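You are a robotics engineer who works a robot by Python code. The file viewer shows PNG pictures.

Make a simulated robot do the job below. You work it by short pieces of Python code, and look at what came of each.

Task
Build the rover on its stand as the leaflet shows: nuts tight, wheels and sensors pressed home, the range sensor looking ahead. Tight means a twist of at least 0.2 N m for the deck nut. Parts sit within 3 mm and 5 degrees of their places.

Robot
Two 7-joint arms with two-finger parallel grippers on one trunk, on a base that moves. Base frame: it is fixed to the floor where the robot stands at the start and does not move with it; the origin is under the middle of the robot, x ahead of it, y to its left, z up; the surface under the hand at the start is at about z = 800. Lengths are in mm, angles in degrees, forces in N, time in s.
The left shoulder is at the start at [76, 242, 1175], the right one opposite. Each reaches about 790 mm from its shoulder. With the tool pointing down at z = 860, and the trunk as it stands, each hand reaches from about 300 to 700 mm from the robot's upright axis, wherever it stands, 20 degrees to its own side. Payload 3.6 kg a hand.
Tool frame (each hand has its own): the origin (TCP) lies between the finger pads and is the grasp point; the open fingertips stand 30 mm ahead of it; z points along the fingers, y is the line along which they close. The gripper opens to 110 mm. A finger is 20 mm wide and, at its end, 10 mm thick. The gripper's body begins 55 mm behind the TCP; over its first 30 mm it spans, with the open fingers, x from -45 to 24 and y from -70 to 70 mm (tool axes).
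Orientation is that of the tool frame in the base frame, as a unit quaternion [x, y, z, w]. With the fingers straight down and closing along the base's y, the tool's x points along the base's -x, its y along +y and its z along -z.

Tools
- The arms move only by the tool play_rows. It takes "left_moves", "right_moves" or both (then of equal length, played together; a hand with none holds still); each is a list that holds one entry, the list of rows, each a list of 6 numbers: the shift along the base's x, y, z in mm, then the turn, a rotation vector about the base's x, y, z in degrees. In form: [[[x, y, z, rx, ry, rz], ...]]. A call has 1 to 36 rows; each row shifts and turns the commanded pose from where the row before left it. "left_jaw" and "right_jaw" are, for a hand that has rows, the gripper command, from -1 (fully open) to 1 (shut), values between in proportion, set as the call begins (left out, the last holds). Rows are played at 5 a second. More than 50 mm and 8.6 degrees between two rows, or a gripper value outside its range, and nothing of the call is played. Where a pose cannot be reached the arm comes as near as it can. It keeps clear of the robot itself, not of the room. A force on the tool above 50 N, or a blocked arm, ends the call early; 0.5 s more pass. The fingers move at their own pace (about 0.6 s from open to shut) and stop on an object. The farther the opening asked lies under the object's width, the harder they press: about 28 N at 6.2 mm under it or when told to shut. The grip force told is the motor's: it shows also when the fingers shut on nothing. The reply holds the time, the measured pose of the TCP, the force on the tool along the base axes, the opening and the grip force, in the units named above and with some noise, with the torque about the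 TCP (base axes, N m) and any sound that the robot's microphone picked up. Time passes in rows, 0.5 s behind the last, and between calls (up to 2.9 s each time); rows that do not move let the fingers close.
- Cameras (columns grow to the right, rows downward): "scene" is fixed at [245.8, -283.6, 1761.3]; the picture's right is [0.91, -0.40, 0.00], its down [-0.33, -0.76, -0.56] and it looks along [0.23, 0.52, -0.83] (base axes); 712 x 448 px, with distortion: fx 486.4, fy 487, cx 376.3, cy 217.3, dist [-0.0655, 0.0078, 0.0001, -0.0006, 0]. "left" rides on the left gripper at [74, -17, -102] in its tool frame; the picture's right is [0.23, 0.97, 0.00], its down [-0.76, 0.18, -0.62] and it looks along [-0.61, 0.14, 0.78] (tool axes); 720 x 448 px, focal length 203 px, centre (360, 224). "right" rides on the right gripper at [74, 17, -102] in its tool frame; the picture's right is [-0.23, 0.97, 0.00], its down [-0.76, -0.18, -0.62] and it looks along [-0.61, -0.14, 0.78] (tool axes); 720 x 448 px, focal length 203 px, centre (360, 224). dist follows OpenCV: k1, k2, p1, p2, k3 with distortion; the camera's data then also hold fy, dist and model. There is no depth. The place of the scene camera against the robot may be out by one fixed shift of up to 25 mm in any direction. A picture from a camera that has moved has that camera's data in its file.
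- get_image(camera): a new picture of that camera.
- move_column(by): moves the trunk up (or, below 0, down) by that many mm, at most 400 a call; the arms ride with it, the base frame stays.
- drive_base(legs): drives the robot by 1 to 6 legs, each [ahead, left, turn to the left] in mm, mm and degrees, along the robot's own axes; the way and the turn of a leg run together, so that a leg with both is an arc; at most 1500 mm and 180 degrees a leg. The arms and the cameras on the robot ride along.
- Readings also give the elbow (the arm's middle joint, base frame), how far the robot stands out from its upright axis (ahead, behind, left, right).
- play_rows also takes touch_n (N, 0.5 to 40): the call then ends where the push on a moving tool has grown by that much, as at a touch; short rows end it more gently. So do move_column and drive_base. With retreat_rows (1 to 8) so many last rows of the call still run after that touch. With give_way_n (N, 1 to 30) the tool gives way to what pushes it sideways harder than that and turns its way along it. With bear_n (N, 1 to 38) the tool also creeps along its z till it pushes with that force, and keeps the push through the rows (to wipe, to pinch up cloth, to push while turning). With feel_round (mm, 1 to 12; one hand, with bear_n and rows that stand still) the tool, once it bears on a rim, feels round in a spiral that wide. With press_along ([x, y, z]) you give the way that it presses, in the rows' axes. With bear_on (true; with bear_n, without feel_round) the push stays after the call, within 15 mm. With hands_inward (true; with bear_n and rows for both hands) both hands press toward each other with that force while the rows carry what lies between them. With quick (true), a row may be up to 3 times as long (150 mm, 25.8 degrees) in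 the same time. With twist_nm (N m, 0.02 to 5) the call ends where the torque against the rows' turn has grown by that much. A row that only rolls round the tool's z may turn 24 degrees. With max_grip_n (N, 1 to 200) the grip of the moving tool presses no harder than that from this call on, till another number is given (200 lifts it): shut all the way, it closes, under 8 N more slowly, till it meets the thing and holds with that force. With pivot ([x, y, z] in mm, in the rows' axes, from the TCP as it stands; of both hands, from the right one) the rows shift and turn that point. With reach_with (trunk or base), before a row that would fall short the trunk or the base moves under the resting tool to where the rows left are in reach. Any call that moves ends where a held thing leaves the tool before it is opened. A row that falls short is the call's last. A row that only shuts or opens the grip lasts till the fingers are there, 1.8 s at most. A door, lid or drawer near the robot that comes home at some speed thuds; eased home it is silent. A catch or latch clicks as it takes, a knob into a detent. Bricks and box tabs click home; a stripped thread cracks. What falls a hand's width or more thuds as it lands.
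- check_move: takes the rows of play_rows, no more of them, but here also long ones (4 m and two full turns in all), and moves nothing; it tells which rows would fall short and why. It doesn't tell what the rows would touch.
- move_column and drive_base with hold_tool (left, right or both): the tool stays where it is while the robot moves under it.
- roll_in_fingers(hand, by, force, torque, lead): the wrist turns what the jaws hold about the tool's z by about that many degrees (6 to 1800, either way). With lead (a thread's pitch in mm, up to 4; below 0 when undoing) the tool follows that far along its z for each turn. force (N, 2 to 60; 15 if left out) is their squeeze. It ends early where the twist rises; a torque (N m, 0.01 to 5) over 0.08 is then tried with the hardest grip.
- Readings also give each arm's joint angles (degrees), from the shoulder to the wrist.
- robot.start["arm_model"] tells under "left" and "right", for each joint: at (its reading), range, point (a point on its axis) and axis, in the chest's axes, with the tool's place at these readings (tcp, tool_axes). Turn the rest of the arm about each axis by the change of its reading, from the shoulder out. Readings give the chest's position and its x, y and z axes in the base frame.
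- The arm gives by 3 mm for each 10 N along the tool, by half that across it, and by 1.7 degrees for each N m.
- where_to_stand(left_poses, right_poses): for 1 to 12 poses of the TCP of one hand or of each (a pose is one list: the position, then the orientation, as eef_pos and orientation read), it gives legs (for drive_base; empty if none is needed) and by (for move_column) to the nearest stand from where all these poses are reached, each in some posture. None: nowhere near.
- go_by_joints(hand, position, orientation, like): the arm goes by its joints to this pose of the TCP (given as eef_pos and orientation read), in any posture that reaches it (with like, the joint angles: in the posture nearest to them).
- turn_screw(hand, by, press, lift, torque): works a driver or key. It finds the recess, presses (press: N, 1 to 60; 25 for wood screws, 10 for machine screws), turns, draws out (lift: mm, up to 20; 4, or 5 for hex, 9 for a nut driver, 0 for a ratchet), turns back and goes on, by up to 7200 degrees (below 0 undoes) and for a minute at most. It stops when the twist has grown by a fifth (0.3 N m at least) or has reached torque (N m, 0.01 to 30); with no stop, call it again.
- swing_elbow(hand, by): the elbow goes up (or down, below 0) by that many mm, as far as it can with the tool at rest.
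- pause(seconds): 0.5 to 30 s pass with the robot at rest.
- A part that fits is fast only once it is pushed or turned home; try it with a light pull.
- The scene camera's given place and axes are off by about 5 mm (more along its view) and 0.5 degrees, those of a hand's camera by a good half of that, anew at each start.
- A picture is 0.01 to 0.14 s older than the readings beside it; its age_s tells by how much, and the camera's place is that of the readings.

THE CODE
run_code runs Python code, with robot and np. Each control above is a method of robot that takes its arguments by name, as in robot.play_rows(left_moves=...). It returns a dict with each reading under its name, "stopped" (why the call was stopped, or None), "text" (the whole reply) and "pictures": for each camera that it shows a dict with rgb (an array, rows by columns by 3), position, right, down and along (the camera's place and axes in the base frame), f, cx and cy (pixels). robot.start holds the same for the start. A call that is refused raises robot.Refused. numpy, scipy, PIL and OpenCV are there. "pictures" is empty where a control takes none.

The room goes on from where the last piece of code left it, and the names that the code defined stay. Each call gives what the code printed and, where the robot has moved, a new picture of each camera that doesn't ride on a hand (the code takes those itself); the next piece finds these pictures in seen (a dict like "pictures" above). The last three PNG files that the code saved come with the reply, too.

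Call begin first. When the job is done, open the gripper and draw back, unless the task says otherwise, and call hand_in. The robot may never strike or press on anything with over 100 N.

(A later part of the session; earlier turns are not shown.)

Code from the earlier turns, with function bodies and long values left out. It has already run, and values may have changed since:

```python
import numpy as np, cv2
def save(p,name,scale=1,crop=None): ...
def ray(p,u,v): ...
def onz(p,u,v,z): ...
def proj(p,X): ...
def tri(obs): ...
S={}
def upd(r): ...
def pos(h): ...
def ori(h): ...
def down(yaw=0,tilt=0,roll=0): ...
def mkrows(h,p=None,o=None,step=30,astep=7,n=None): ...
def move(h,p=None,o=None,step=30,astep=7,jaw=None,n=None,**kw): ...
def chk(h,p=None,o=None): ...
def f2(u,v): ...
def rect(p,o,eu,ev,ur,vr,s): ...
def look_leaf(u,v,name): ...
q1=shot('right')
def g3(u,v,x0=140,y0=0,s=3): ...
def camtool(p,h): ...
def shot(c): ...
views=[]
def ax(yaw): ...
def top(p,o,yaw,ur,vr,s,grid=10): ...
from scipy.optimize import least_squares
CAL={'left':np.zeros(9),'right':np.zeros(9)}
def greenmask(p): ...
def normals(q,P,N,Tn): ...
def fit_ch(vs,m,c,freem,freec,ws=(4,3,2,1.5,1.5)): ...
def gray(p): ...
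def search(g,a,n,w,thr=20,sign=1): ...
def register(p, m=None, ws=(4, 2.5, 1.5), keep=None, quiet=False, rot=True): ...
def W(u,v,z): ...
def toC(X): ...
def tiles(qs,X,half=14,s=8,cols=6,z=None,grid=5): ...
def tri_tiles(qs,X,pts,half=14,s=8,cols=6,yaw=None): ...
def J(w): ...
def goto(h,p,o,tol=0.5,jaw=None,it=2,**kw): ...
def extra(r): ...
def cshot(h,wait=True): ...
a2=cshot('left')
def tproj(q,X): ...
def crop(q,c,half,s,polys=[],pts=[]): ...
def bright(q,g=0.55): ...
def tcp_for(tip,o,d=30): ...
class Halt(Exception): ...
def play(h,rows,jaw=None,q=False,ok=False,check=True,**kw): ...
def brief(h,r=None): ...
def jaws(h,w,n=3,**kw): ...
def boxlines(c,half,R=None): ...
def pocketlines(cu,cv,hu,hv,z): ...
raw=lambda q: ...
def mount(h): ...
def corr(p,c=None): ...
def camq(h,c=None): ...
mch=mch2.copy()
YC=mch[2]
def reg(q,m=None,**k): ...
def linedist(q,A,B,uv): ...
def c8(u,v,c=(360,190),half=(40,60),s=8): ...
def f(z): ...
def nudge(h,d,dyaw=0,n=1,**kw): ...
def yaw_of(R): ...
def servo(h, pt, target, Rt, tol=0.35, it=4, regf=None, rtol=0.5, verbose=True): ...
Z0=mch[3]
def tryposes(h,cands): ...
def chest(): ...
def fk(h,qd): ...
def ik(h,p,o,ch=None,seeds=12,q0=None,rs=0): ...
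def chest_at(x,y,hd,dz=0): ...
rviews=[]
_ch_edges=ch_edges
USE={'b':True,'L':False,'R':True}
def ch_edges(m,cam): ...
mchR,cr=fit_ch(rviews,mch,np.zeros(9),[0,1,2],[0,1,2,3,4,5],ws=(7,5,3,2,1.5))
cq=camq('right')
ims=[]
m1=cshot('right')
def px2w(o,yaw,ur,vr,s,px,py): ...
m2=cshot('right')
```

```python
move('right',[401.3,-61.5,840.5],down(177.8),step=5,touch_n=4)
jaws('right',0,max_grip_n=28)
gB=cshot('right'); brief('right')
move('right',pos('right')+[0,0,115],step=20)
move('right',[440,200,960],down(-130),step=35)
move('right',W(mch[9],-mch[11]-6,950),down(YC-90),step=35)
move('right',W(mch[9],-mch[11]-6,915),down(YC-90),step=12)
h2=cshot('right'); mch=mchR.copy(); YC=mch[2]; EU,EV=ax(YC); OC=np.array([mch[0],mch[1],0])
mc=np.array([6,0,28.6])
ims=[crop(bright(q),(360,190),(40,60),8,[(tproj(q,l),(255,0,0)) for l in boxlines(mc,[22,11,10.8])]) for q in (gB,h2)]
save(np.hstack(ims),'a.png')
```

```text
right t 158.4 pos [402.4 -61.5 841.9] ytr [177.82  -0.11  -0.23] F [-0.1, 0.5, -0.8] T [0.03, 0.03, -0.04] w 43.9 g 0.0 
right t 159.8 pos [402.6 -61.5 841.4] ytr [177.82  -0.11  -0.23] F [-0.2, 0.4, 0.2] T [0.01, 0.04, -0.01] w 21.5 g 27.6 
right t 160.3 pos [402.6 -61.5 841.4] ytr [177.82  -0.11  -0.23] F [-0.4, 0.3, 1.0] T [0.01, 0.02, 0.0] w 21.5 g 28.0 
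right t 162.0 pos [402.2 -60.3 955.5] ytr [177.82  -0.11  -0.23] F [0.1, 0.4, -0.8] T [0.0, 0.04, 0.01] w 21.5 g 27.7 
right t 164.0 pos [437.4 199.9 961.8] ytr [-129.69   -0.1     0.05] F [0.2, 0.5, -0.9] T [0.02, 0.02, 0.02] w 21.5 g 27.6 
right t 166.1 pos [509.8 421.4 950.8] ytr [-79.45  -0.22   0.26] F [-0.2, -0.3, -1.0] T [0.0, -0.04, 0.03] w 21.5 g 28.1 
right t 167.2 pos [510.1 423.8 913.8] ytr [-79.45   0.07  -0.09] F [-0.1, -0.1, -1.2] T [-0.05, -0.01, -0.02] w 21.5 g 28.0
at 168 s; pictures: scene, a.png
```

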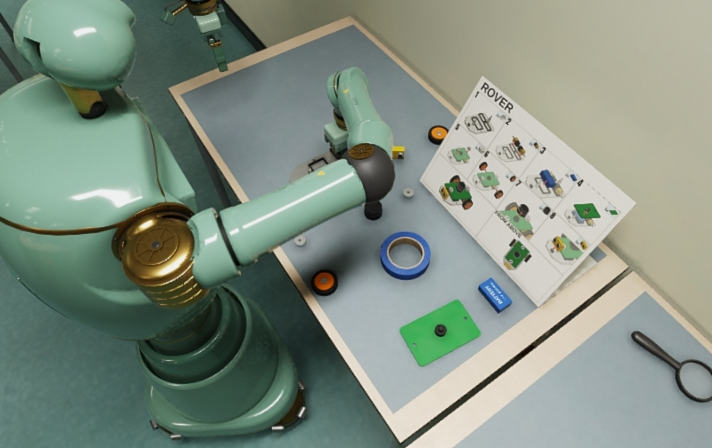

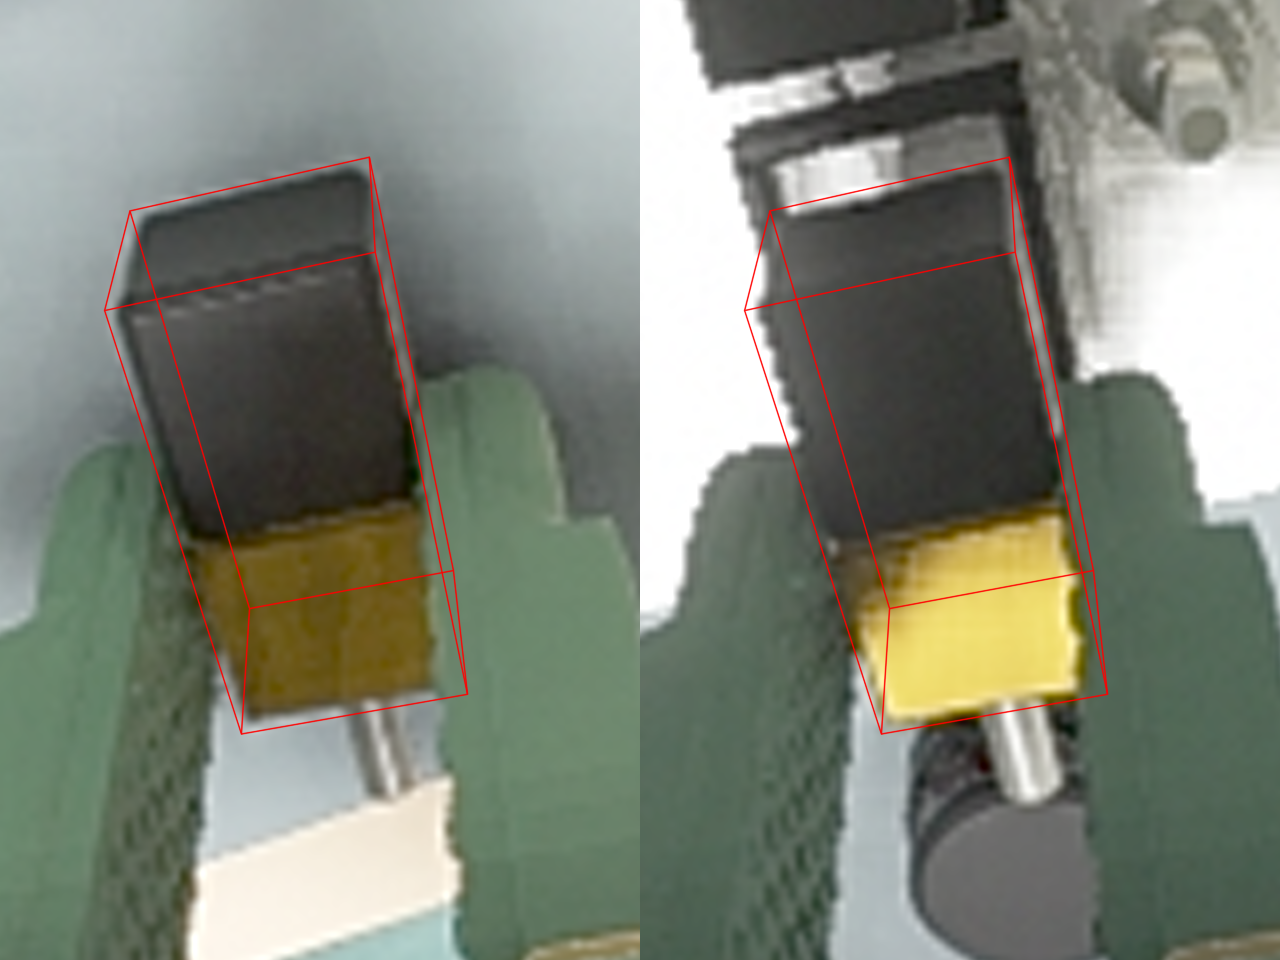

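```python
cq=camq('right')
E=[([22,-11,10.5],[22,11,10.5],[(170,207),(340,171)]),([21.7,-11,-10.2],[21.7,11,-10.2],[(160,309),(330,274)]),([-21.8,-11,-10.8],[-21.8,11,-10.8],[(260,718),(420,694)]),
   ([-22,-10.8,-10.8],[0,-10.8,-10.8],[(200,570),(240,705)]),([2,-10.3,-10.2],[22,-10.3,-10.2],[(122,315),(178,505)]),([2,10.3,10.2],[22,10.3,10.2],[(370,200),(405,420)])]
s=least_squares(f,np.r_[mc,0]); print(s.x,s.fun)
s2=least_squares(lambda z:f(np.r_[z[:2],30,z[2]]),[7,0,0]); print(s2.x,s2.fun)
mb=np.array([s2.x[0]-0.3,s2.x[1],41])
qr=servo('right',mb,W(mch[9],-mch[11],Z0+mch[4]+2),down(YC-90))
im=crop(bright(qr),(360,190),(50,60),8,[(proj(qr,pocketlines(mch[9],-mch[11],mch[10],mch[12],Z0+mch[4])),(0,255,255))])
save(im,'a.png')
```

```text
[ 3.63 -0.6  33.06  0.38] [ 0.54  0.45 -0.44 -0.5   0.23 -0.18 -0.59 -0.34  0.16  0.47 -0.41  0.71]
[ 5.01 -0.06  0.26] [ 0.12 -0.04 -0.65 -0.75  1.18  0.75 -0.81 -0.5  -0.14  0.26  0.05  1.19]
reg [-0.08 -1.02  0.14  0.04 -0.   -0.13] n 106 rms 0.27
  err uvz [-1.37  0.54 -9.08] rot [-0.02 -0.16  0.02]
reg [ 1.51 -0.08  0.66  0.06 -0.   -0.14] n 99 rms 0.26
  err uvz [-0.04 -0.06 -0.29] rot [-0.04 -0.16  0.02]
right t 169.3 pos [507.2 423.  904.7] ytr [-79.45  -0.01  -0.16] F [-0.4, -0.1, -0.3] T [-0.02, 0.02, 0.02] w 21.5 g 28.2
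at 169 s; pictures: scene, a.png
```

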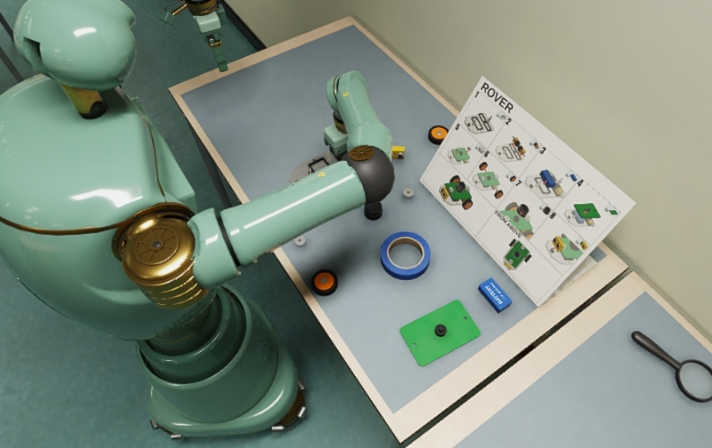

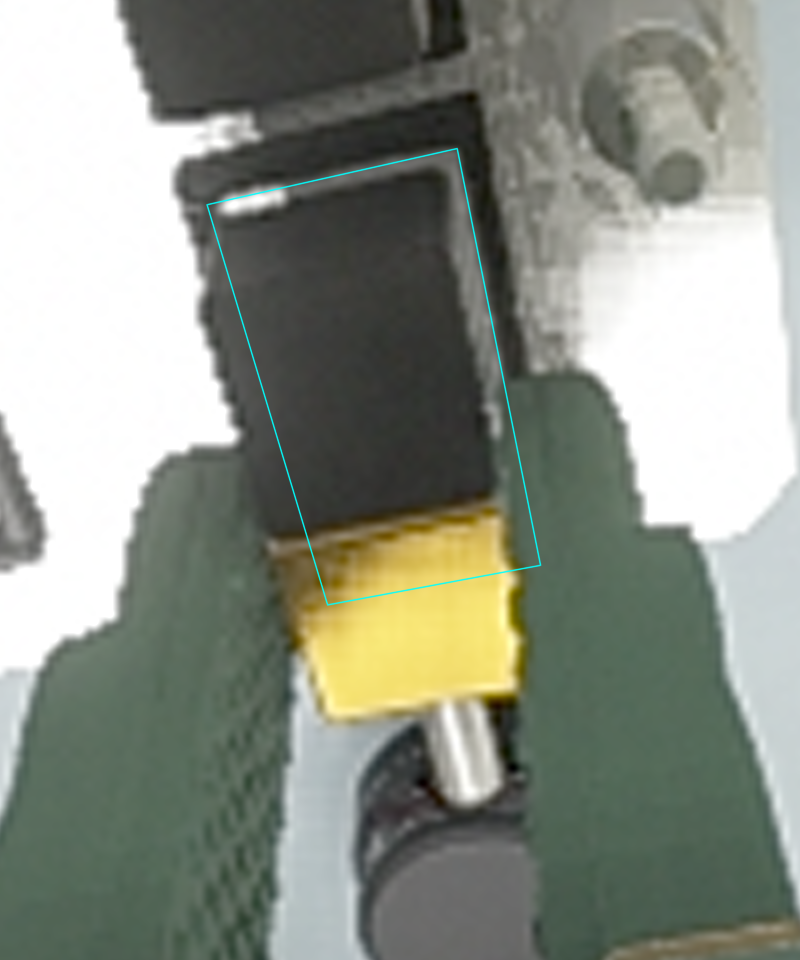

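```python
def where(h,pt,regf=None):
    q=cshot(h); qr,z=(regf or reg)(q); X=toC(qr['tcp']+qr['rot'].apply(pt)); print('part at',X); return qr,X
r=play('right',[[0,0,-1,0,0,0]]*12,touch_n=4,ok=True)
qr,X=where('right',mb)
if X[2]>Z0+2.5:
    r=play('right',[[0]*6]*3,bear_n=8,feel_round=2,ok=True)
    qr,X=where('right',mb)
save(crop(bright(qr),(360,190),(50,60),8),'a.png')
```

```text
> stopped in row 10 (right hand): the force on the tool changed by as much as was asked; the commanded pose now lies on the row's line, as far along as the tool got
right t 171.8 pos [508.5 423.8 896.6] ytr [-79.45  -0.01  -0.16] F [0.7, -0.8, -0.8] T [0.01, -0.03, -0.01] w 21.5 g 27.7 STOP
reg [ 0.37 -1.19  0.44  0.02  0.    0.08] n 86 rms 0.39
part at [ 62.54 -28.06 856.03]
at 172 s; pictures: scene, a.png
```

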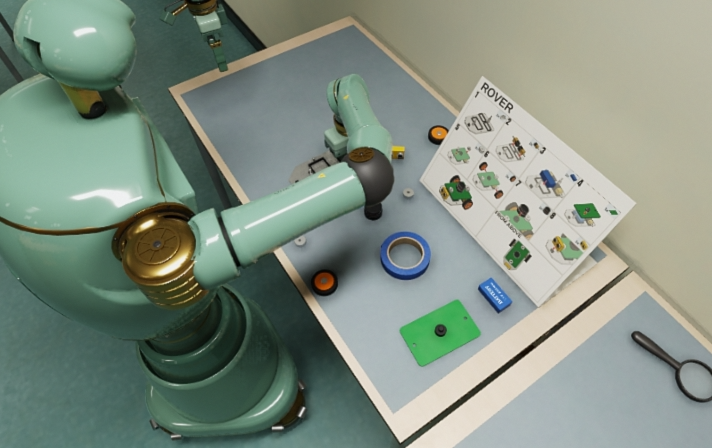

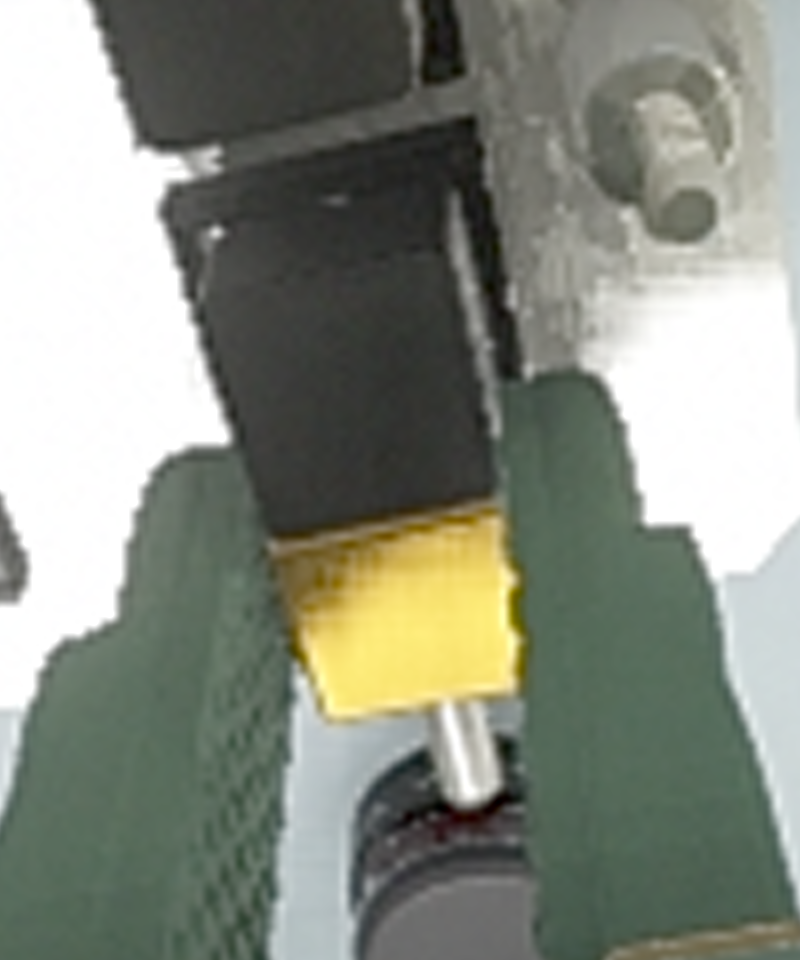

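```python
jaws('right',34)
move('right',pos('right')+[0,0,60],step=12)
move('right',W(60,-10,965),down(YC-30),jaw=-1)
k1=cshot('right')
move('right',[600,130,980],down(11),step=40)
move('right',[672,25,915],down(11))
bt1=cshot('right'); save(top(bt1,[665,25,820],11,(-60,60),(-60,60),7),'a.png')
USE.update(b=True,L=True,R=True)
lv_=[reg(corr(p),quiet=True)[0] for p in views+[a2]]
USE.update(L=False)
lv_+=[reg(corr(p),quiet=True)[0] for p in rviews]
def outline(o):
    hv,ur,uf,fv,fu=o
    segs=[((fu+4,hv),(45,hv)),((79,hv),(92,hv)),((fu+4,-hv),(45,-hv)),((79,-hv),(92,-hv)),((ur,-45),(ur,-15)),((ur,15),(ur,45)),((uf,-fv+3),(uf,-12)),((uf,12),(uf,fv-3))]
    for s in(1,-1):
        a=np.array([uf,s*fv]);b=np.array([fu,s*hv]); segs.append((a+(b-a)*.1,a+(b-a)*.9))
    P=[];N=[];T=[]
    for a,b in segs:
        a=np.array(a,float);b=np.array(b,float); t=(b-a)/np.linalg.norm(b-a); n=np.array([-t[1],t[0]]); n*=-np.sign(n@(a-[10,0]))
        k=10 if np.linalg.norm(b-a)>35 else 5
        for s in np.linspace(0,1,k):
            x=a+(b-a)*s; P.append(W(x[0],x[1],Z0));N.append(n[0]*EU+n[1]*EV);T.append(t[0]*EU+t[1]*EV)
    return np.array(P),np.array(N),np.array(T)
ol=np.array([55,101,-82,28,-48.])
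for w in(3,2,1.5):
    obs=[]
    for q in lv_:
        P,N,T=outline(ol); a,n=normals(q,P,N,T); e,ok=search(gray(q),a,n,w,thr=12); gm=greenmask(q); ii=np.clip(a.round().astype(int),0,[719,447]); ok&=~gm[ii[:,1],ii[:,0]]
        obs.append((q,e,n,ok))
    s=least_squares(lambda o:np.concatenate([(((proj(q,outline(o)[0])-e)*n).sum(1))[ok] for q,e,n,ok in obs]),ol,loss='soft_l1',f_scale=.3); ol=s.x
print(ol,np.median(abs(s.fun))*1.48,len(s.fun))
USE.update(R=False)
save(top(reg(k1)[0],W(0,0,Z0+22),YC,(-60,110),(-80,80),5),'b.png')
```

```text
right t 173.3 pos [508.  423.9 896.7] ytr [-79.45  -0.01  -0.16] F [-0.3, 0.7, 0.0] T [0.01, -0.01, 0.01] w 34.9 g 0.0 
right t 174.7 pos [508.7 423.8 955.5] ytr [-79.45  -0.01  -0.16] F [-0.5, 0.3, 0.5] T [-0.01, 0.01, -0.01] w 34.9 g 0.0 
right t 177.5 pos [501.6 443.1 965.9] ytr [-19.7   -0.07  -0.25] F [-0.5, 0.7, 0.7] T [-0.01, -0.03, 0.01] w 109.9 g 0.0 
right t 181.0 pos [600.2 130.3 982.8] ytr [11.13  0.5   0.41] F [-0.1, -0.3, -0.5] T [-0.03, -0.01, 0.0] w 109.9 g 0.0 
Traceback (most recent call last):
  File "code52", line 7, in <module>
    move('right',[672,25,915],down(11))
    ~~~~^^^^^^^^^^^^^^^^^^^^^^^^^^^^^^^
  File "code3", line 35, in move
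    return play(h,mkrows(h,p,o,step,astep,n),jaw,**kw)
  File "code26", line 7, in play
    if 'every row is in reach' not in t: raise Halt(t)
                                         ^^^^^^^^^^^^^
Halt: right hand would fall short: row 1, 2, 3, 4, 5 (row 1: joint 7 at its end (1 is at the shoulder); short by 21.0 mm and 0.0 degrees; another posture of the arm reaches the last pose; with reach_with the robot looks for a place from which the rows are in reach)
at 181 s; pictures: scene
```

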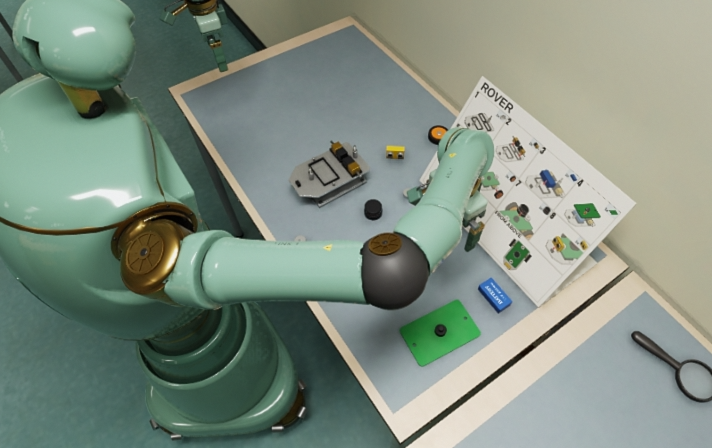

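```python
USE.update(b=True,L=True,R=True)
lv_=[reg(corr(p),quiet=True)[0] for p in views+[a2]]
USE.update(L=False)
lv_+=[reg(corr(p),quiet=True)[0] for p in rviews]
def outline(o):
    hv,ur,uf,fv,fu=o
    segs=[((fu+4,hv),(45,hv)),((79,hv),(92,hv)),((fu+4,-hv),(45,-hv)),((79,-hv),(92,-hv)),((ur,-45),(ur,-15)),((ur,15),(ur,45)),((uf,-fv+3),(uf,-12)),((uf,12),(uf,fv-3))]
    for s in(1,-1):
        a=np.array([uf,s*fv]);b=np.array([fu,s*hv]); segs.append((a+(b-a)*.1,a+(b-a)*.9))
    P=[];N=[];T=[]
    for a,b in segs:
        a=np.array(a,float);b=np.array(b,float); t=(b-a)/np.linalg.norm(b-a); n=np.array([-t[1],t[0]]); n*=-np.sign(n@(a-[10,0]))
        k=10 if np.linalg.norm(b-a)>33 else 5
        for s in np.linspace(0,1,k):
            x=a+(b-a)*s; P.append(W(x[0],x[1],Z0));N.append(n[0]*EU+n[1]*EV);T.append(t[0]*EU+t[1]*EV)
    return np.array(P),np.array(N),np.array(T)
ol=np.array([55,101,-82,28,-48.])
for w in(3,2,1.5):
    obs=[]
    for q in lv_:
        P,N,T=outline(ol); a,n=normals(q,P,N,T); e,ok=search(gray(q),a,n,w,thr=12); gm=greenmask(q); ii=np.clip(a.round().astype(int),0,[719,447]); ok&=~gm[ii[:,1],ii[:,0]]
        obs.append((q,e,n,ok))
    s=least_squares(lambda o:np.concatenate([(((proj(q,outline(o)[0])-e)*n).sum(1))[ok] for q,e,n,ok in obs]),ol,loss='soft_l1',f_scale=.3); ol=s.x
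print(ol,np.median(abs(s.fun))*1.48,len(s.fun))
USE.update(R=False)
save(top(reg(k1)[0],W(0,0,Z0+22),YC,(-60,110),(-80,80),5),'b.png')
print(S['right_joint angles'])
for n,p,o in [('batt',[665,25,840],down(11)),('battp',W(0,0,895),down(YC)),('w1pick',[345,195,830],down(11,25)),('w1pick',[345,195,830],down(-79,25)),('w1pick',[345,195,830],down(101,25)),('w1put',W(62,-85,876),down(YC-90,-65))]:
    print(n,[(round(a),b.round().tolist(),e.round().tolist()) for a,b,e in ik('right',p,o)][:4])
```

```text
[ 55.23 102.03 -81.87  27.75 -47.47] 0.3000514505801228 957
reg [ 0.45  0.09  1.2   0.01  0.   -0.03] n 72 rms 0.25
[119.4, 47.0, -121.2, 86.3, -101.0, 89.0, -172.3]
batt [(48, [75.0, 43.0, -71.0, 50.0, 105.0, -97.0, 35.0], [385.0, -29.0, 1082.0]), (38, [58.0, 18.0, 9.0, 50.0, 50.0, -126.0, 27.0], [379.0, 63.0, 1002.0]), (20, [92.0, -3.0, 109.0, 50.0, -73.0, -84.0, -23.0], [427.0, 161.0, 1123.0]), (12, [68.0, 40.0, -52.0, 50.0, -152.0, 106.0, 150.0], [380.0, -20.0, 1057.0])]
battp [(31, [92.0, 8.0, -97.0, 89.0, 113.0, -98.0, 113.0], [428.0, 158.0, 1129.0]), (31, [94.0, 8.0, -100.0, 89.0, -123.0, 94.0, -125.0], [430.0, 160.0, 1142.0]), (27, [108.0, 4.0, -117.0, 89.0, -101.0, 76.0, -119.0], [425.0, 181.0, 1206.0]), (23, [84.0, 9.0, -87.0, 89.0, -141.0, 110.0, -134.0], [421.0, 155.0, 1091.0])]
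w1pick []
w1pick [(3, [-2.0, -20.0, -14.0, 129.0, 16.0, -158.0, 144.0], [73.0, 217.0, 881.0]), (2, [81.0, 36.0, -109.0, 129.0, -162.0, 127.0, -37.0], [400.0, 4.0, 1081.0]), (0, [59.0, 38.0, -85.0, 129.0, 158.0, 164.0, -76.0], [353.0, -15.0, 1005.0]), (0, [-3.0, -23.0, -13.0, 129.0, 63.0, 150.0, -169.0], [67.0, 233.0, 888.0])]
w1pick [(11, [2.0, 37.0, -11.0, 133.0, 98.0, -119.0, -11.0], [153.0, -67.0, 919.0]), (11, [-0.0, 16.0, 1.0, 133.0, 109.0, -151.0, -3.0], [119.0, 22.0, 873.0]), (11, [19.0, 62.0, -39.0, 133.0, -137.0, 83.0, 119.0], [224.0, -139.0, 1018.0]), (5, [-57.0, 137.0, 15.0, 133.0, -139.0, 14.0, -167.0], [383.0, -44.0, 1243.0])]
w1put [(57, [51.0, 34.0, -55.0, 83.0, -86.0, 65.0, -90.0], [342.0, 1.0, 981.0]), (43, [38.0, 20.0, -26.0, 83.0, -117.0, 89.0, -95.0], [302.0, 54.0, 924.0])]
at 181 s; pictures: b.png
```

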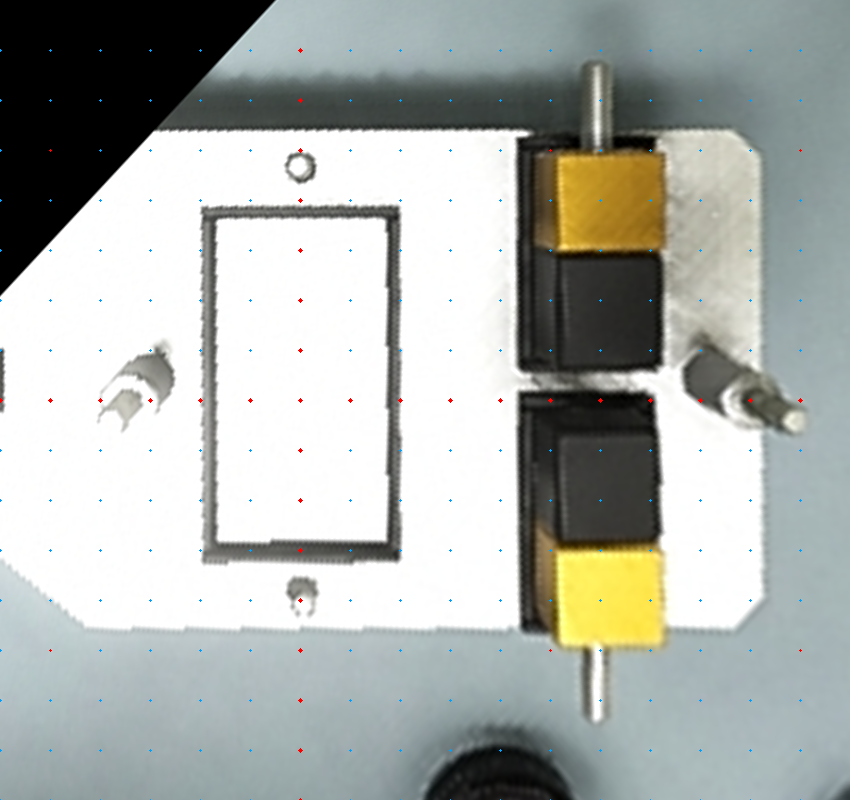

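```python
move('right',[440,60,1060],down(0),step=40)
sol=ik('right',[440,40,1060],down(11),q0=[75,60,-71,115,105,-97,50],seeds=1); print(sol)
r=upd(robot.go_by_joints(hand='right',position=[440,40,1060],orientation=[float(x) for x in down(11).as_quat()],like=[float(x) for x in sol[0][1]])); extra(r); brief('right'); print(S['right_joint angles'])
```

```text
right t 182.5 pos [ 439.2   62.7 1056.5] ytr [ 0.23 -0.11 -0.11] F [0.2, -0.4, -0.4] T [-0.04, -0.05, 0.05] w 109.9 g 0.1 
[(np.float64(18.204944762516476), array([  95.76,   81.25,  -70.73,  123.42,  145.8 , -130.35,   90.71]), array([ 254.42, -170.24, 1178.05]))]
right t 188.9 pos [ 439.1   39.9 1059.8] ytr [11.25 -0.01 -0.11] F [0.5, 0.3, 0.1] T [-0.02, -0.01, 0.02] w 109.9 g 0.0 
[102.5, 81.7, -76.8, 123.7, 146.5, -129.9, 90.2]
at 189 s; pictures: scene
```

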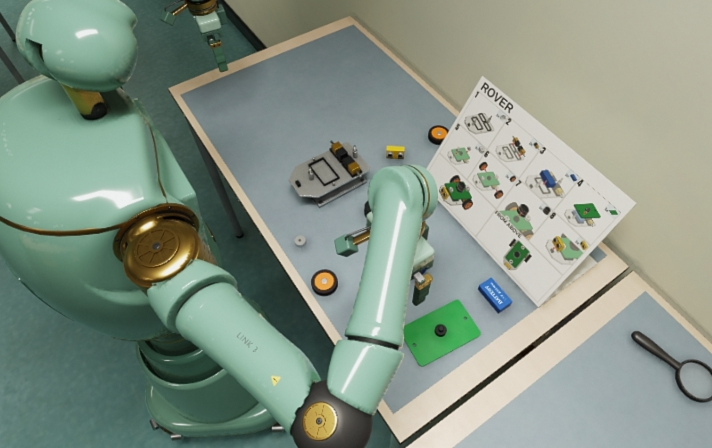

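```python
move('right',[520,0,950],down(11),step=35)
dk1=cshot('right')
move('right',[672,25,910],down(11),step=35)
bt1=cshot('right'); save(top(bt1,[665,25,820],11,(-60,60),(-60,60),7),'a.png')
save(top(dk1,[510,-10,803],11,(-100,100),(-60,60),6),'b.png'); print(S['right_joint angles'])
```

```text
right t 190.4 pos [521.8   1.7 949.4] ytr [10.67 -0.24 -0.09] F [0.1, -0.7, 0.2] T [0.05, 0.03, -0.02] w 109.9 g 0.2 
right t 193.0 pos [671.7  22.2 908.8] ytr [11.14  0.15  0.33] F [0.1, -0.7, -0.1] T [-0.01, 0.01, 0.0] w 109.9 g 0.0 
[85.2, 45.8, -78.1, 53.1, 113.9, -103.6, 39.4]
at 194 s; pictures: scene, a.png, b.png
```

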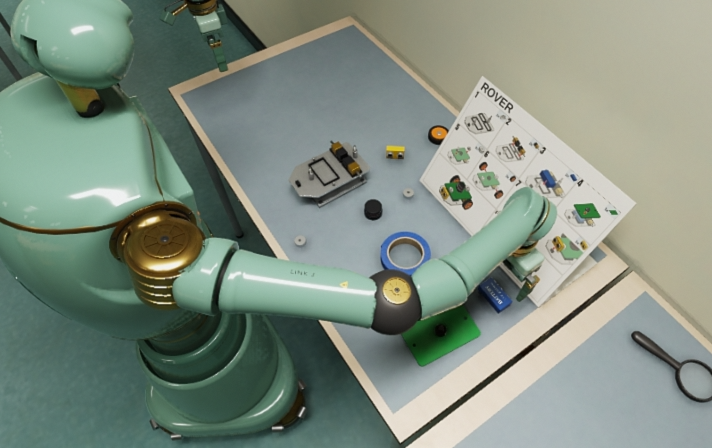

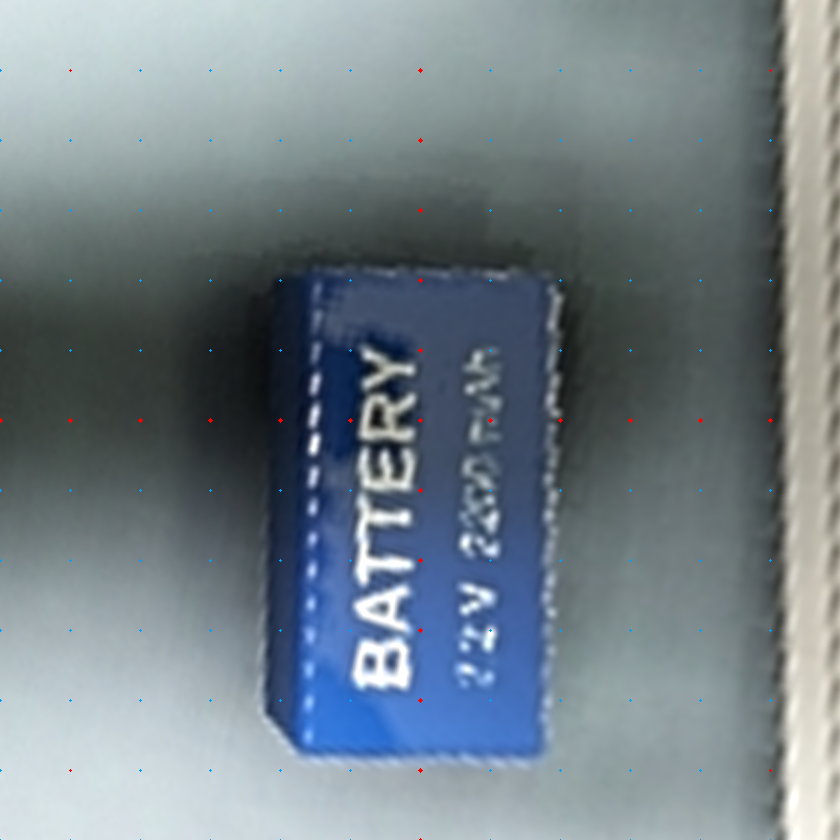

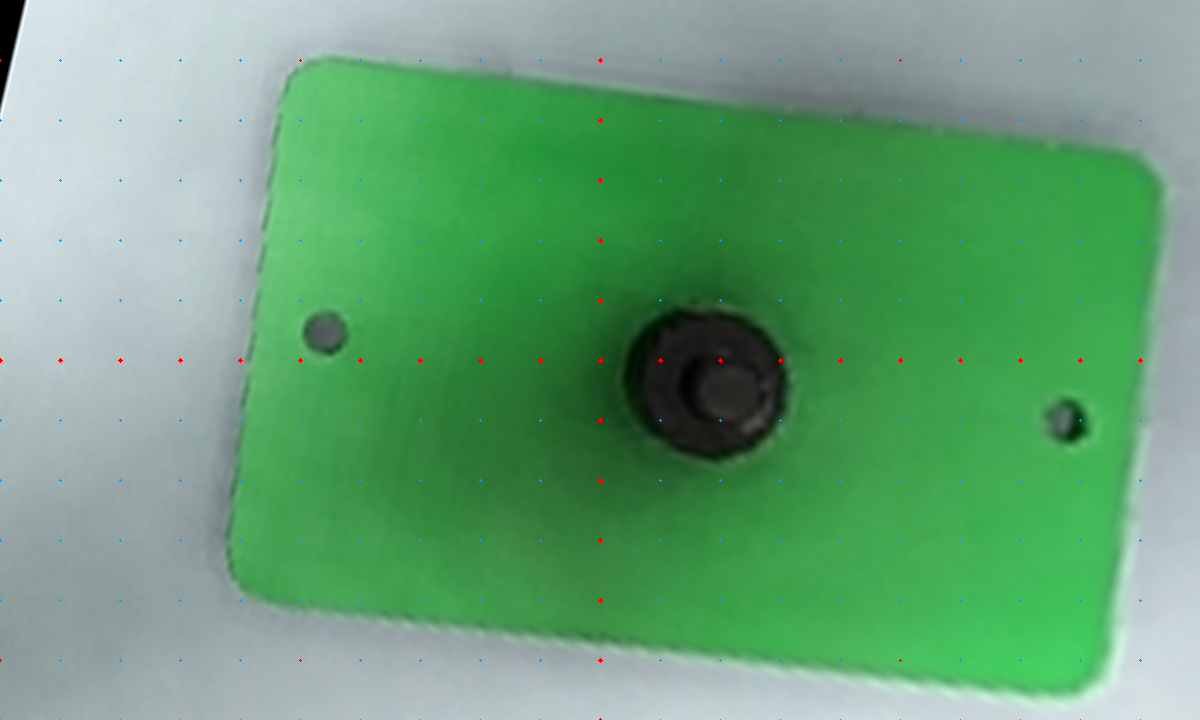

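```python
goto('right',[669.2,11.9,868],down(9.3),jaw=J(90))
bt2=cshot('right'); save(top(bt2,[669.2,11.9,819],9.3,(-50,50),(-60,60),7),'a.png')
```

```text
right t 195.8 pos [669.3  13.2 868.7] ytr [ 9.76 -0.35 -0.08] F [-0.2, -0.5, -0.1] T [-0.02, -0.01, 0.02] w 89.7 g 0.0
at 196 s; pictures: scene, a.png
```

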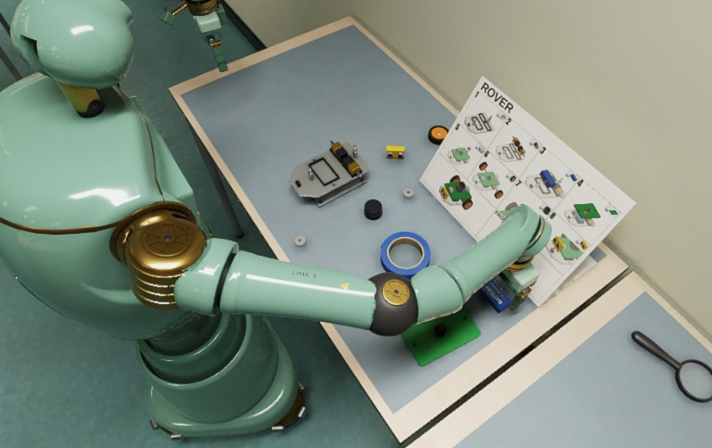

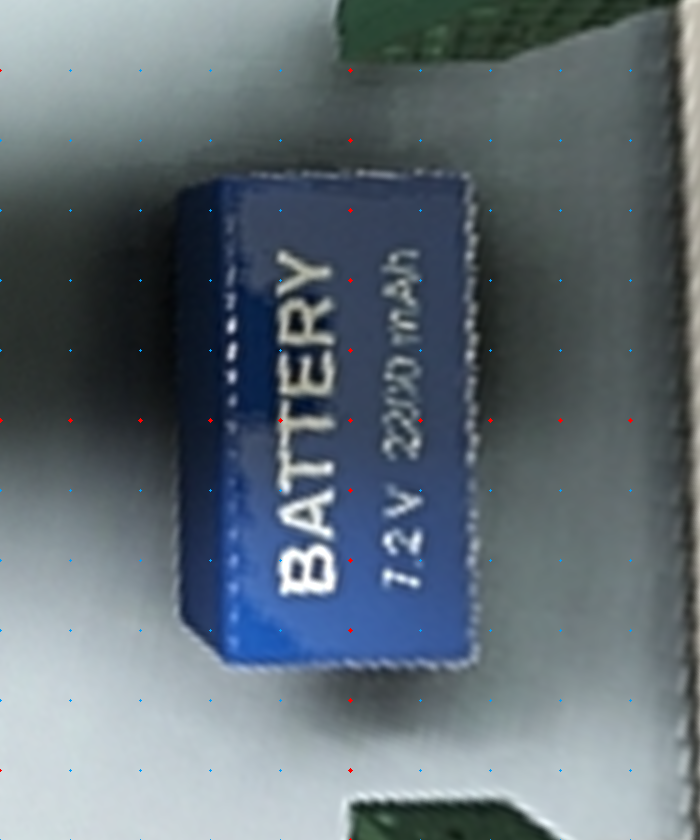

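```python
move('right',[669.2,11.9,839.5],down(9.5),step=5,touch_n=4)
jaws('right',0,max_grip_n=28)
gC=cshot('right'); brief('right')
move('right',pos('right')+[-20,0,115],step=20)
move('right',W(0,0,955),down(YC),step=35)
move('right',W(0,0,925),down(YC),step=12)
USE['o']=True
def ch_edges(m,cam):
    P,N,T=_ch_edges(m,cam); k=np.repeat([USE['b'],USE['L'],USE['R']],72); P,N,T=P[k],N[k],T[k]
    if USE['o']:
        a,b,c=outline(ol); P=np.vstack([P,a]);N=np.vstack([N,b]);T=np.vstack([T,c])
    return P,N,T
def notbehind(q,boxes):
    hulls=[cv2.convexHull(tproj(q,np.vstack(boxlines(c,h_))).astype(np.float32)) for c,h_ in boxes]
    return lambda P,a: np.array([all(cv2.pointPolygonTest(H,(float(x),float(y)),True)<-3 for H in hulls) for x,y in a])
def showreg(qr):
    P,N,T=ch_edges(mch,qr['position']); return crop(qr,(360,140),(220,140),3,[],[(a,(255,0,0)) for a in proj(qr,P)])
h3=cshot('right'); bc=np.array([0,0,29.8])
regB=lambda q,**k: reg(q,keep=notbehind(q,[(bc,[18,35,9.3])]),**k)
qr,z=regB(h3); save(showreg(qr),'b.png')
ims=[crop(bright(q),(360,205),(70,45),8,[(tproj(q,l),(255,0,0)) for l in boxlines(bc,[18,35,9.3])]) for q in (h3,)]
save(np.hstack(ims),'a.png')
```

```text
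right t 198.0 pos [669.5  12.1 838.8] ytr [ 9.18  0.11 -0.01] F [-0.1, -0.3, 0.4] T [0.02, -0.01, 0.02] w 89.7 g 0.1 
right t 198.9 pos [669.   12.1 837.4] ytr [9.18 0.12 0.11] F [0.4, 0.3, 0.6] T [-0.02, -0.03, 0.0] w 69.2 g 28.0 
right t 199.4 pos [669.1  12.3 837.4] ytr [9.18 0.12 0.11] F [-0.3, 0.5, 0.4] T [-0.01, -0.02, -0.04] w 69.2 g 28.1 
right t 201.1 pos [649.5  11.7 954.9] ytr [ 9.18  0.11 -0.01] F [0.5, 0.7, -0.4] T [0.05, 0.02, -0.01] w 69.2 g 28.1 
right t 204.3 pos [440.8 442.9 955.4] ytr [10.55  0.11 -0.01] F [0.5, 0.6, -0.8] T [0.03, 0.0, -0.02] w 69.2 g 27.9 
right t 205.3 pos [440.7 443.8 924.9] ytr [10.55 -0.    0.  ] F [-0.4, -0.5, -1.4] T [0.05, -0.02, -0.02] w 69.2 g 27.4 
reg [ 0.1  -0.87 -0.84  0.    0.01 -0.15] n 67 rms 0.20
at 206 s; pictures: scene, b.png, a.png
```

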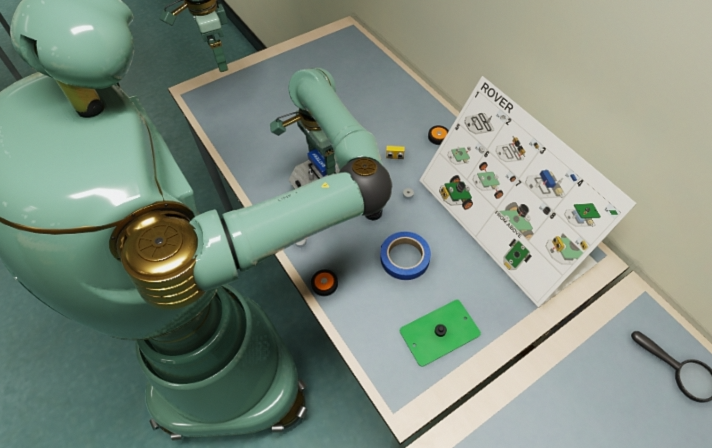

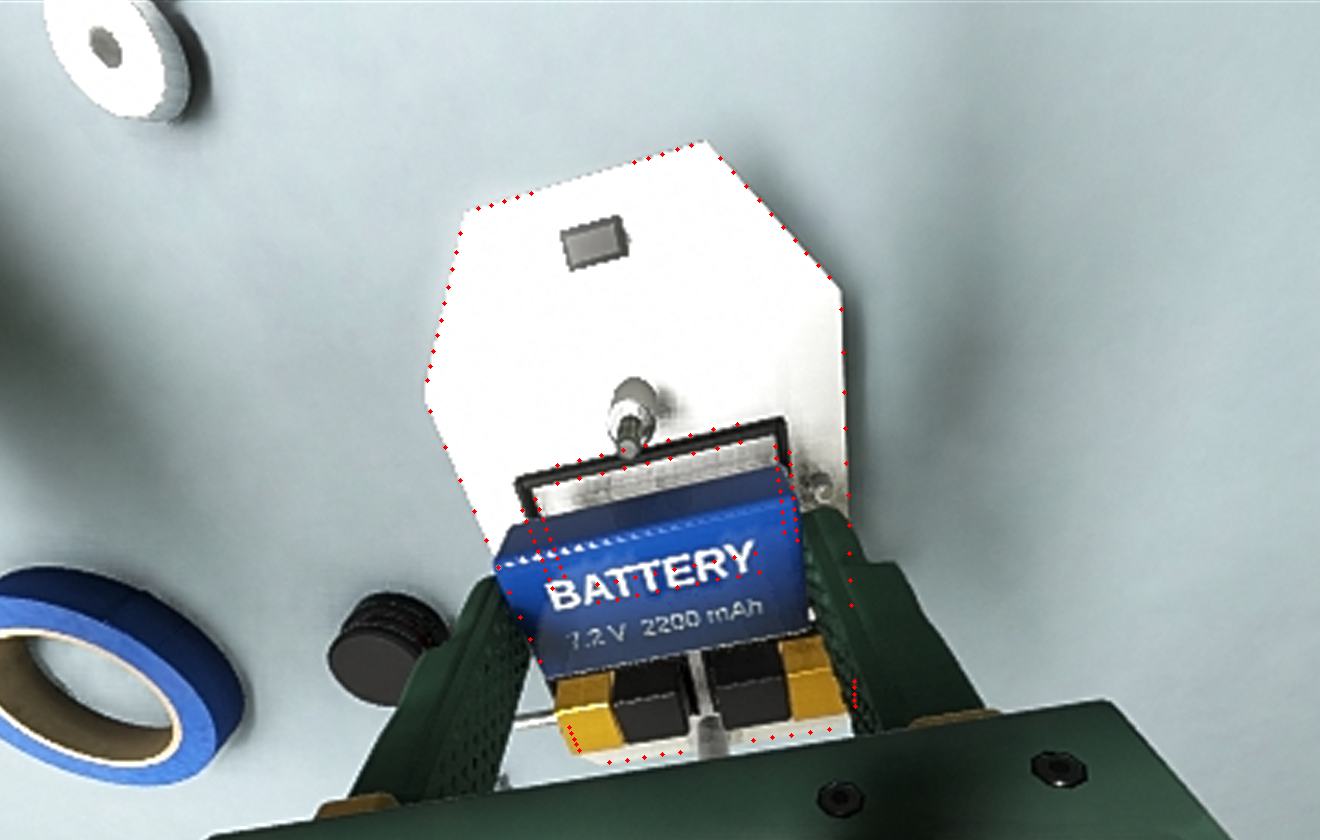

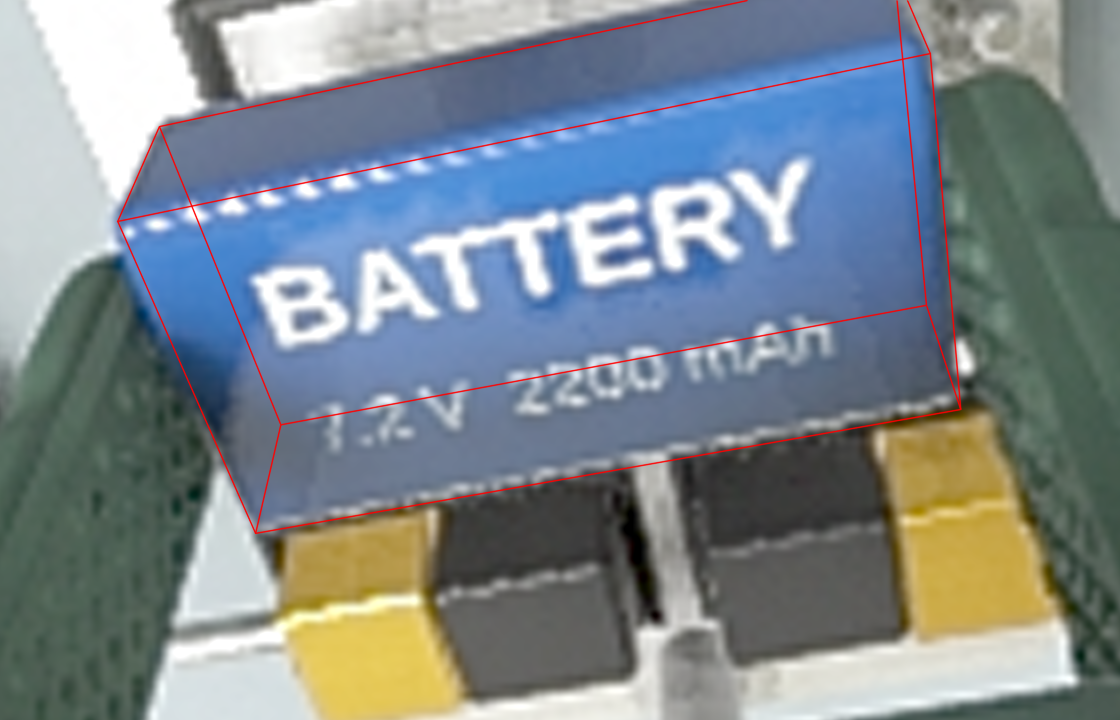

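```python
bb=np.array([0.2,0,39.0])
qr=servo('right',bb,W(0,0,Z0+mch[4]+2),down(YC),regf=regB)
s1=crop(bright(qr),(360,195),(70,50),5,[(proj(qr,pocketlines(0,0,mch[7],mch[8],Z0+mch[4])),(0,255,255))])
r=play('right',[[0,0,-1,0,0,0]]*12,touch_n=4,ok=True)
qr,X=where('right',bb,regB)
if X[2]>Z0+3.5:
    r=play('right',[[0]*6]*3,bear_n=8,feel_round=2,ok=True)
    qr,X=where('right',bb,regB)
save(np.hstack([s1,crop(bright(qr),(360,195),(70,50),5)]),'a.png')
```

```text
reg [ 0.14 -0.87 -0.78 -0.    0.01 -0.14] n 67 rms 0.23
  err uvz [  0.74   0.66 -21.45] rot [ 0.   -0.01  0.02]
reg [ 0.12  1.06 -0.14  0.   -0.   -0.18] n 50 rms 0.24
  err uvz [-1.27 -0.52  1.3 ] rot [-0.    0.   -0.06]
reg [-0.01 -1.54 -0.27 -0.   -0.   -0.09] n 49 rms 0.27
  err uvz [ 0.36 -0.11 -0.17] rot [ 0.    0.   -0.04]
reg [-0.04 -1.52 -0.29 -0.   -0.   -0.12] n 48 rms 0.29
  err uvz [-0.17 -0.34 -0.35] rot [ 0.    0.   -0.11]
reg [-0.05 -1.47 -0.29 -0.   -0.   -0.04] n 49 rms 0.24
  err uvz [-0.15 -0.29 -0.35] rot [ 0.    0.   -0.08]
right t 210.9 pos [441.6 445.4 903.7] ytr [10.55 -0.    0.  ] F [0.3, 0.1, -1.3] T [0.0, 0.01, -0.01] w 69.2 g 28.0 
   > stopped in row 5 (right hand): the force on the tool changed by as much as was asked; the commanded pose now lies on the row's line, as far along as the tool got
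right t 212.5 pos [442.1 443.8 900.6] ytr [10.56 -0.21  0.25] F [-0.5, -1.8, -1.0] T [-0.01, -0.03, 0.01] w 69.2 g 28.5 STOP
reg [ 0.09 -0.17  0.44 -0.   -0.   -0.12] n 49 rms 0.24
part at [  0.68   0.03 862.04]
   > the right tool went since the first touch: [0.1, 1.8, 0.3]
right t 230.7 pos [442.2 445.2 894. ] ytr [ 9.76  0.1  -0.12] F [1.6, -2.1, -1.2] T [-0.05, -0.05, 0.11] w 69.2 g 28.2 
reg [ 0.79 -0.71  0.36 -0.   -0.01 -0.42] n 50 rms 0.26
part at [  1.77   0.48 855.36]
at 231 s; pictures: scene, a.png
```

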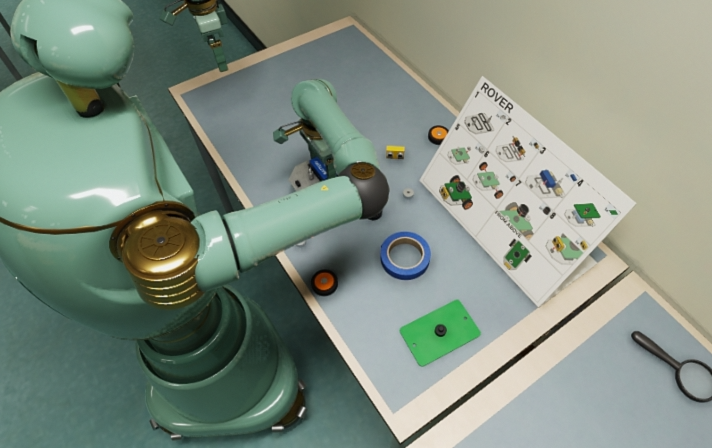

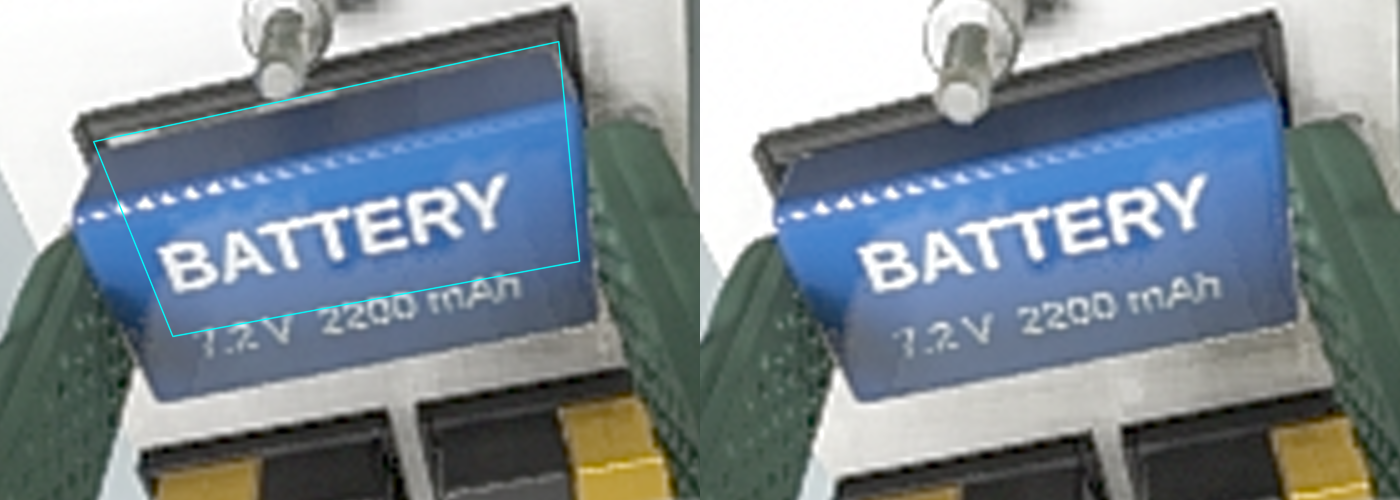

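```python
jaws('right',78)
move('right',pos('right')+[0,0,55],step=10)
move('right',W(50,0,960),down(YC),jaw=-1)
USE['b']=False
k2=cshot('right'); k2r,z=reg(k2)
save(top(k2r,W(0,0,Z0+19),YC,(-70,110),(-80,80),5),'a.png')
move('right',[520,100,980],down(8),step=40)
move('right',[545,-7,915],down(4.2),step=30)
dk2=cshot('right')
dc=px2w([510,-10,803],11,(-100,100),(-60,60),6,695.5,376); print(dc)
save(top(dk2,dc,4.2,(-90,90),(-60,60),7),'b.png')
```

```text
right t 232.2 pos [440.9 444.9 894.2] ytr [ 9.63 -0.01 -0.11] F [-0.1, 0.1, 0.7] T [-0.04, 0.01, 0.01] w 78.3 g 0.1 
right t 233.9 pos [441.5 444.6 948.9] ytr [ 8.49 -0.01 -0.11] F [-0.7, 0.1, 0.7] T [0.02, 0.01, 0.0] w 78.3 g 0.2 
right t 234.7 pos [490.4 453.  959.9] ytr [10.56 -0.44  0.27] F [0.5, -0.4, -0.6] T [0.02, 0.04, -0.01] w 109.9 g 0.2 
reg [ 1.11 -0.6   1.41 -0.   -0.   -0.44] n 44 rms 0.19
right t 237.4 pos [518.7 101.8 982. ] ytr [ 7.91 -0.22  0.13] F [-0.5, 0.2, 0.2] T [0.02, -0.02, 0.04] w 109.9 g 0.1 
right t 238.9 pos [544.   -8.7 914.6] ytr [ 4.24  0.34 -0.24] F [0.2, 0.1, -0.6] T [-0.02, 0.0, -0.01] w 109.9 g 0.0 
[526.13  -9.58 803.  ]
at 239 s; pictures: scene, a.png, b.png
```

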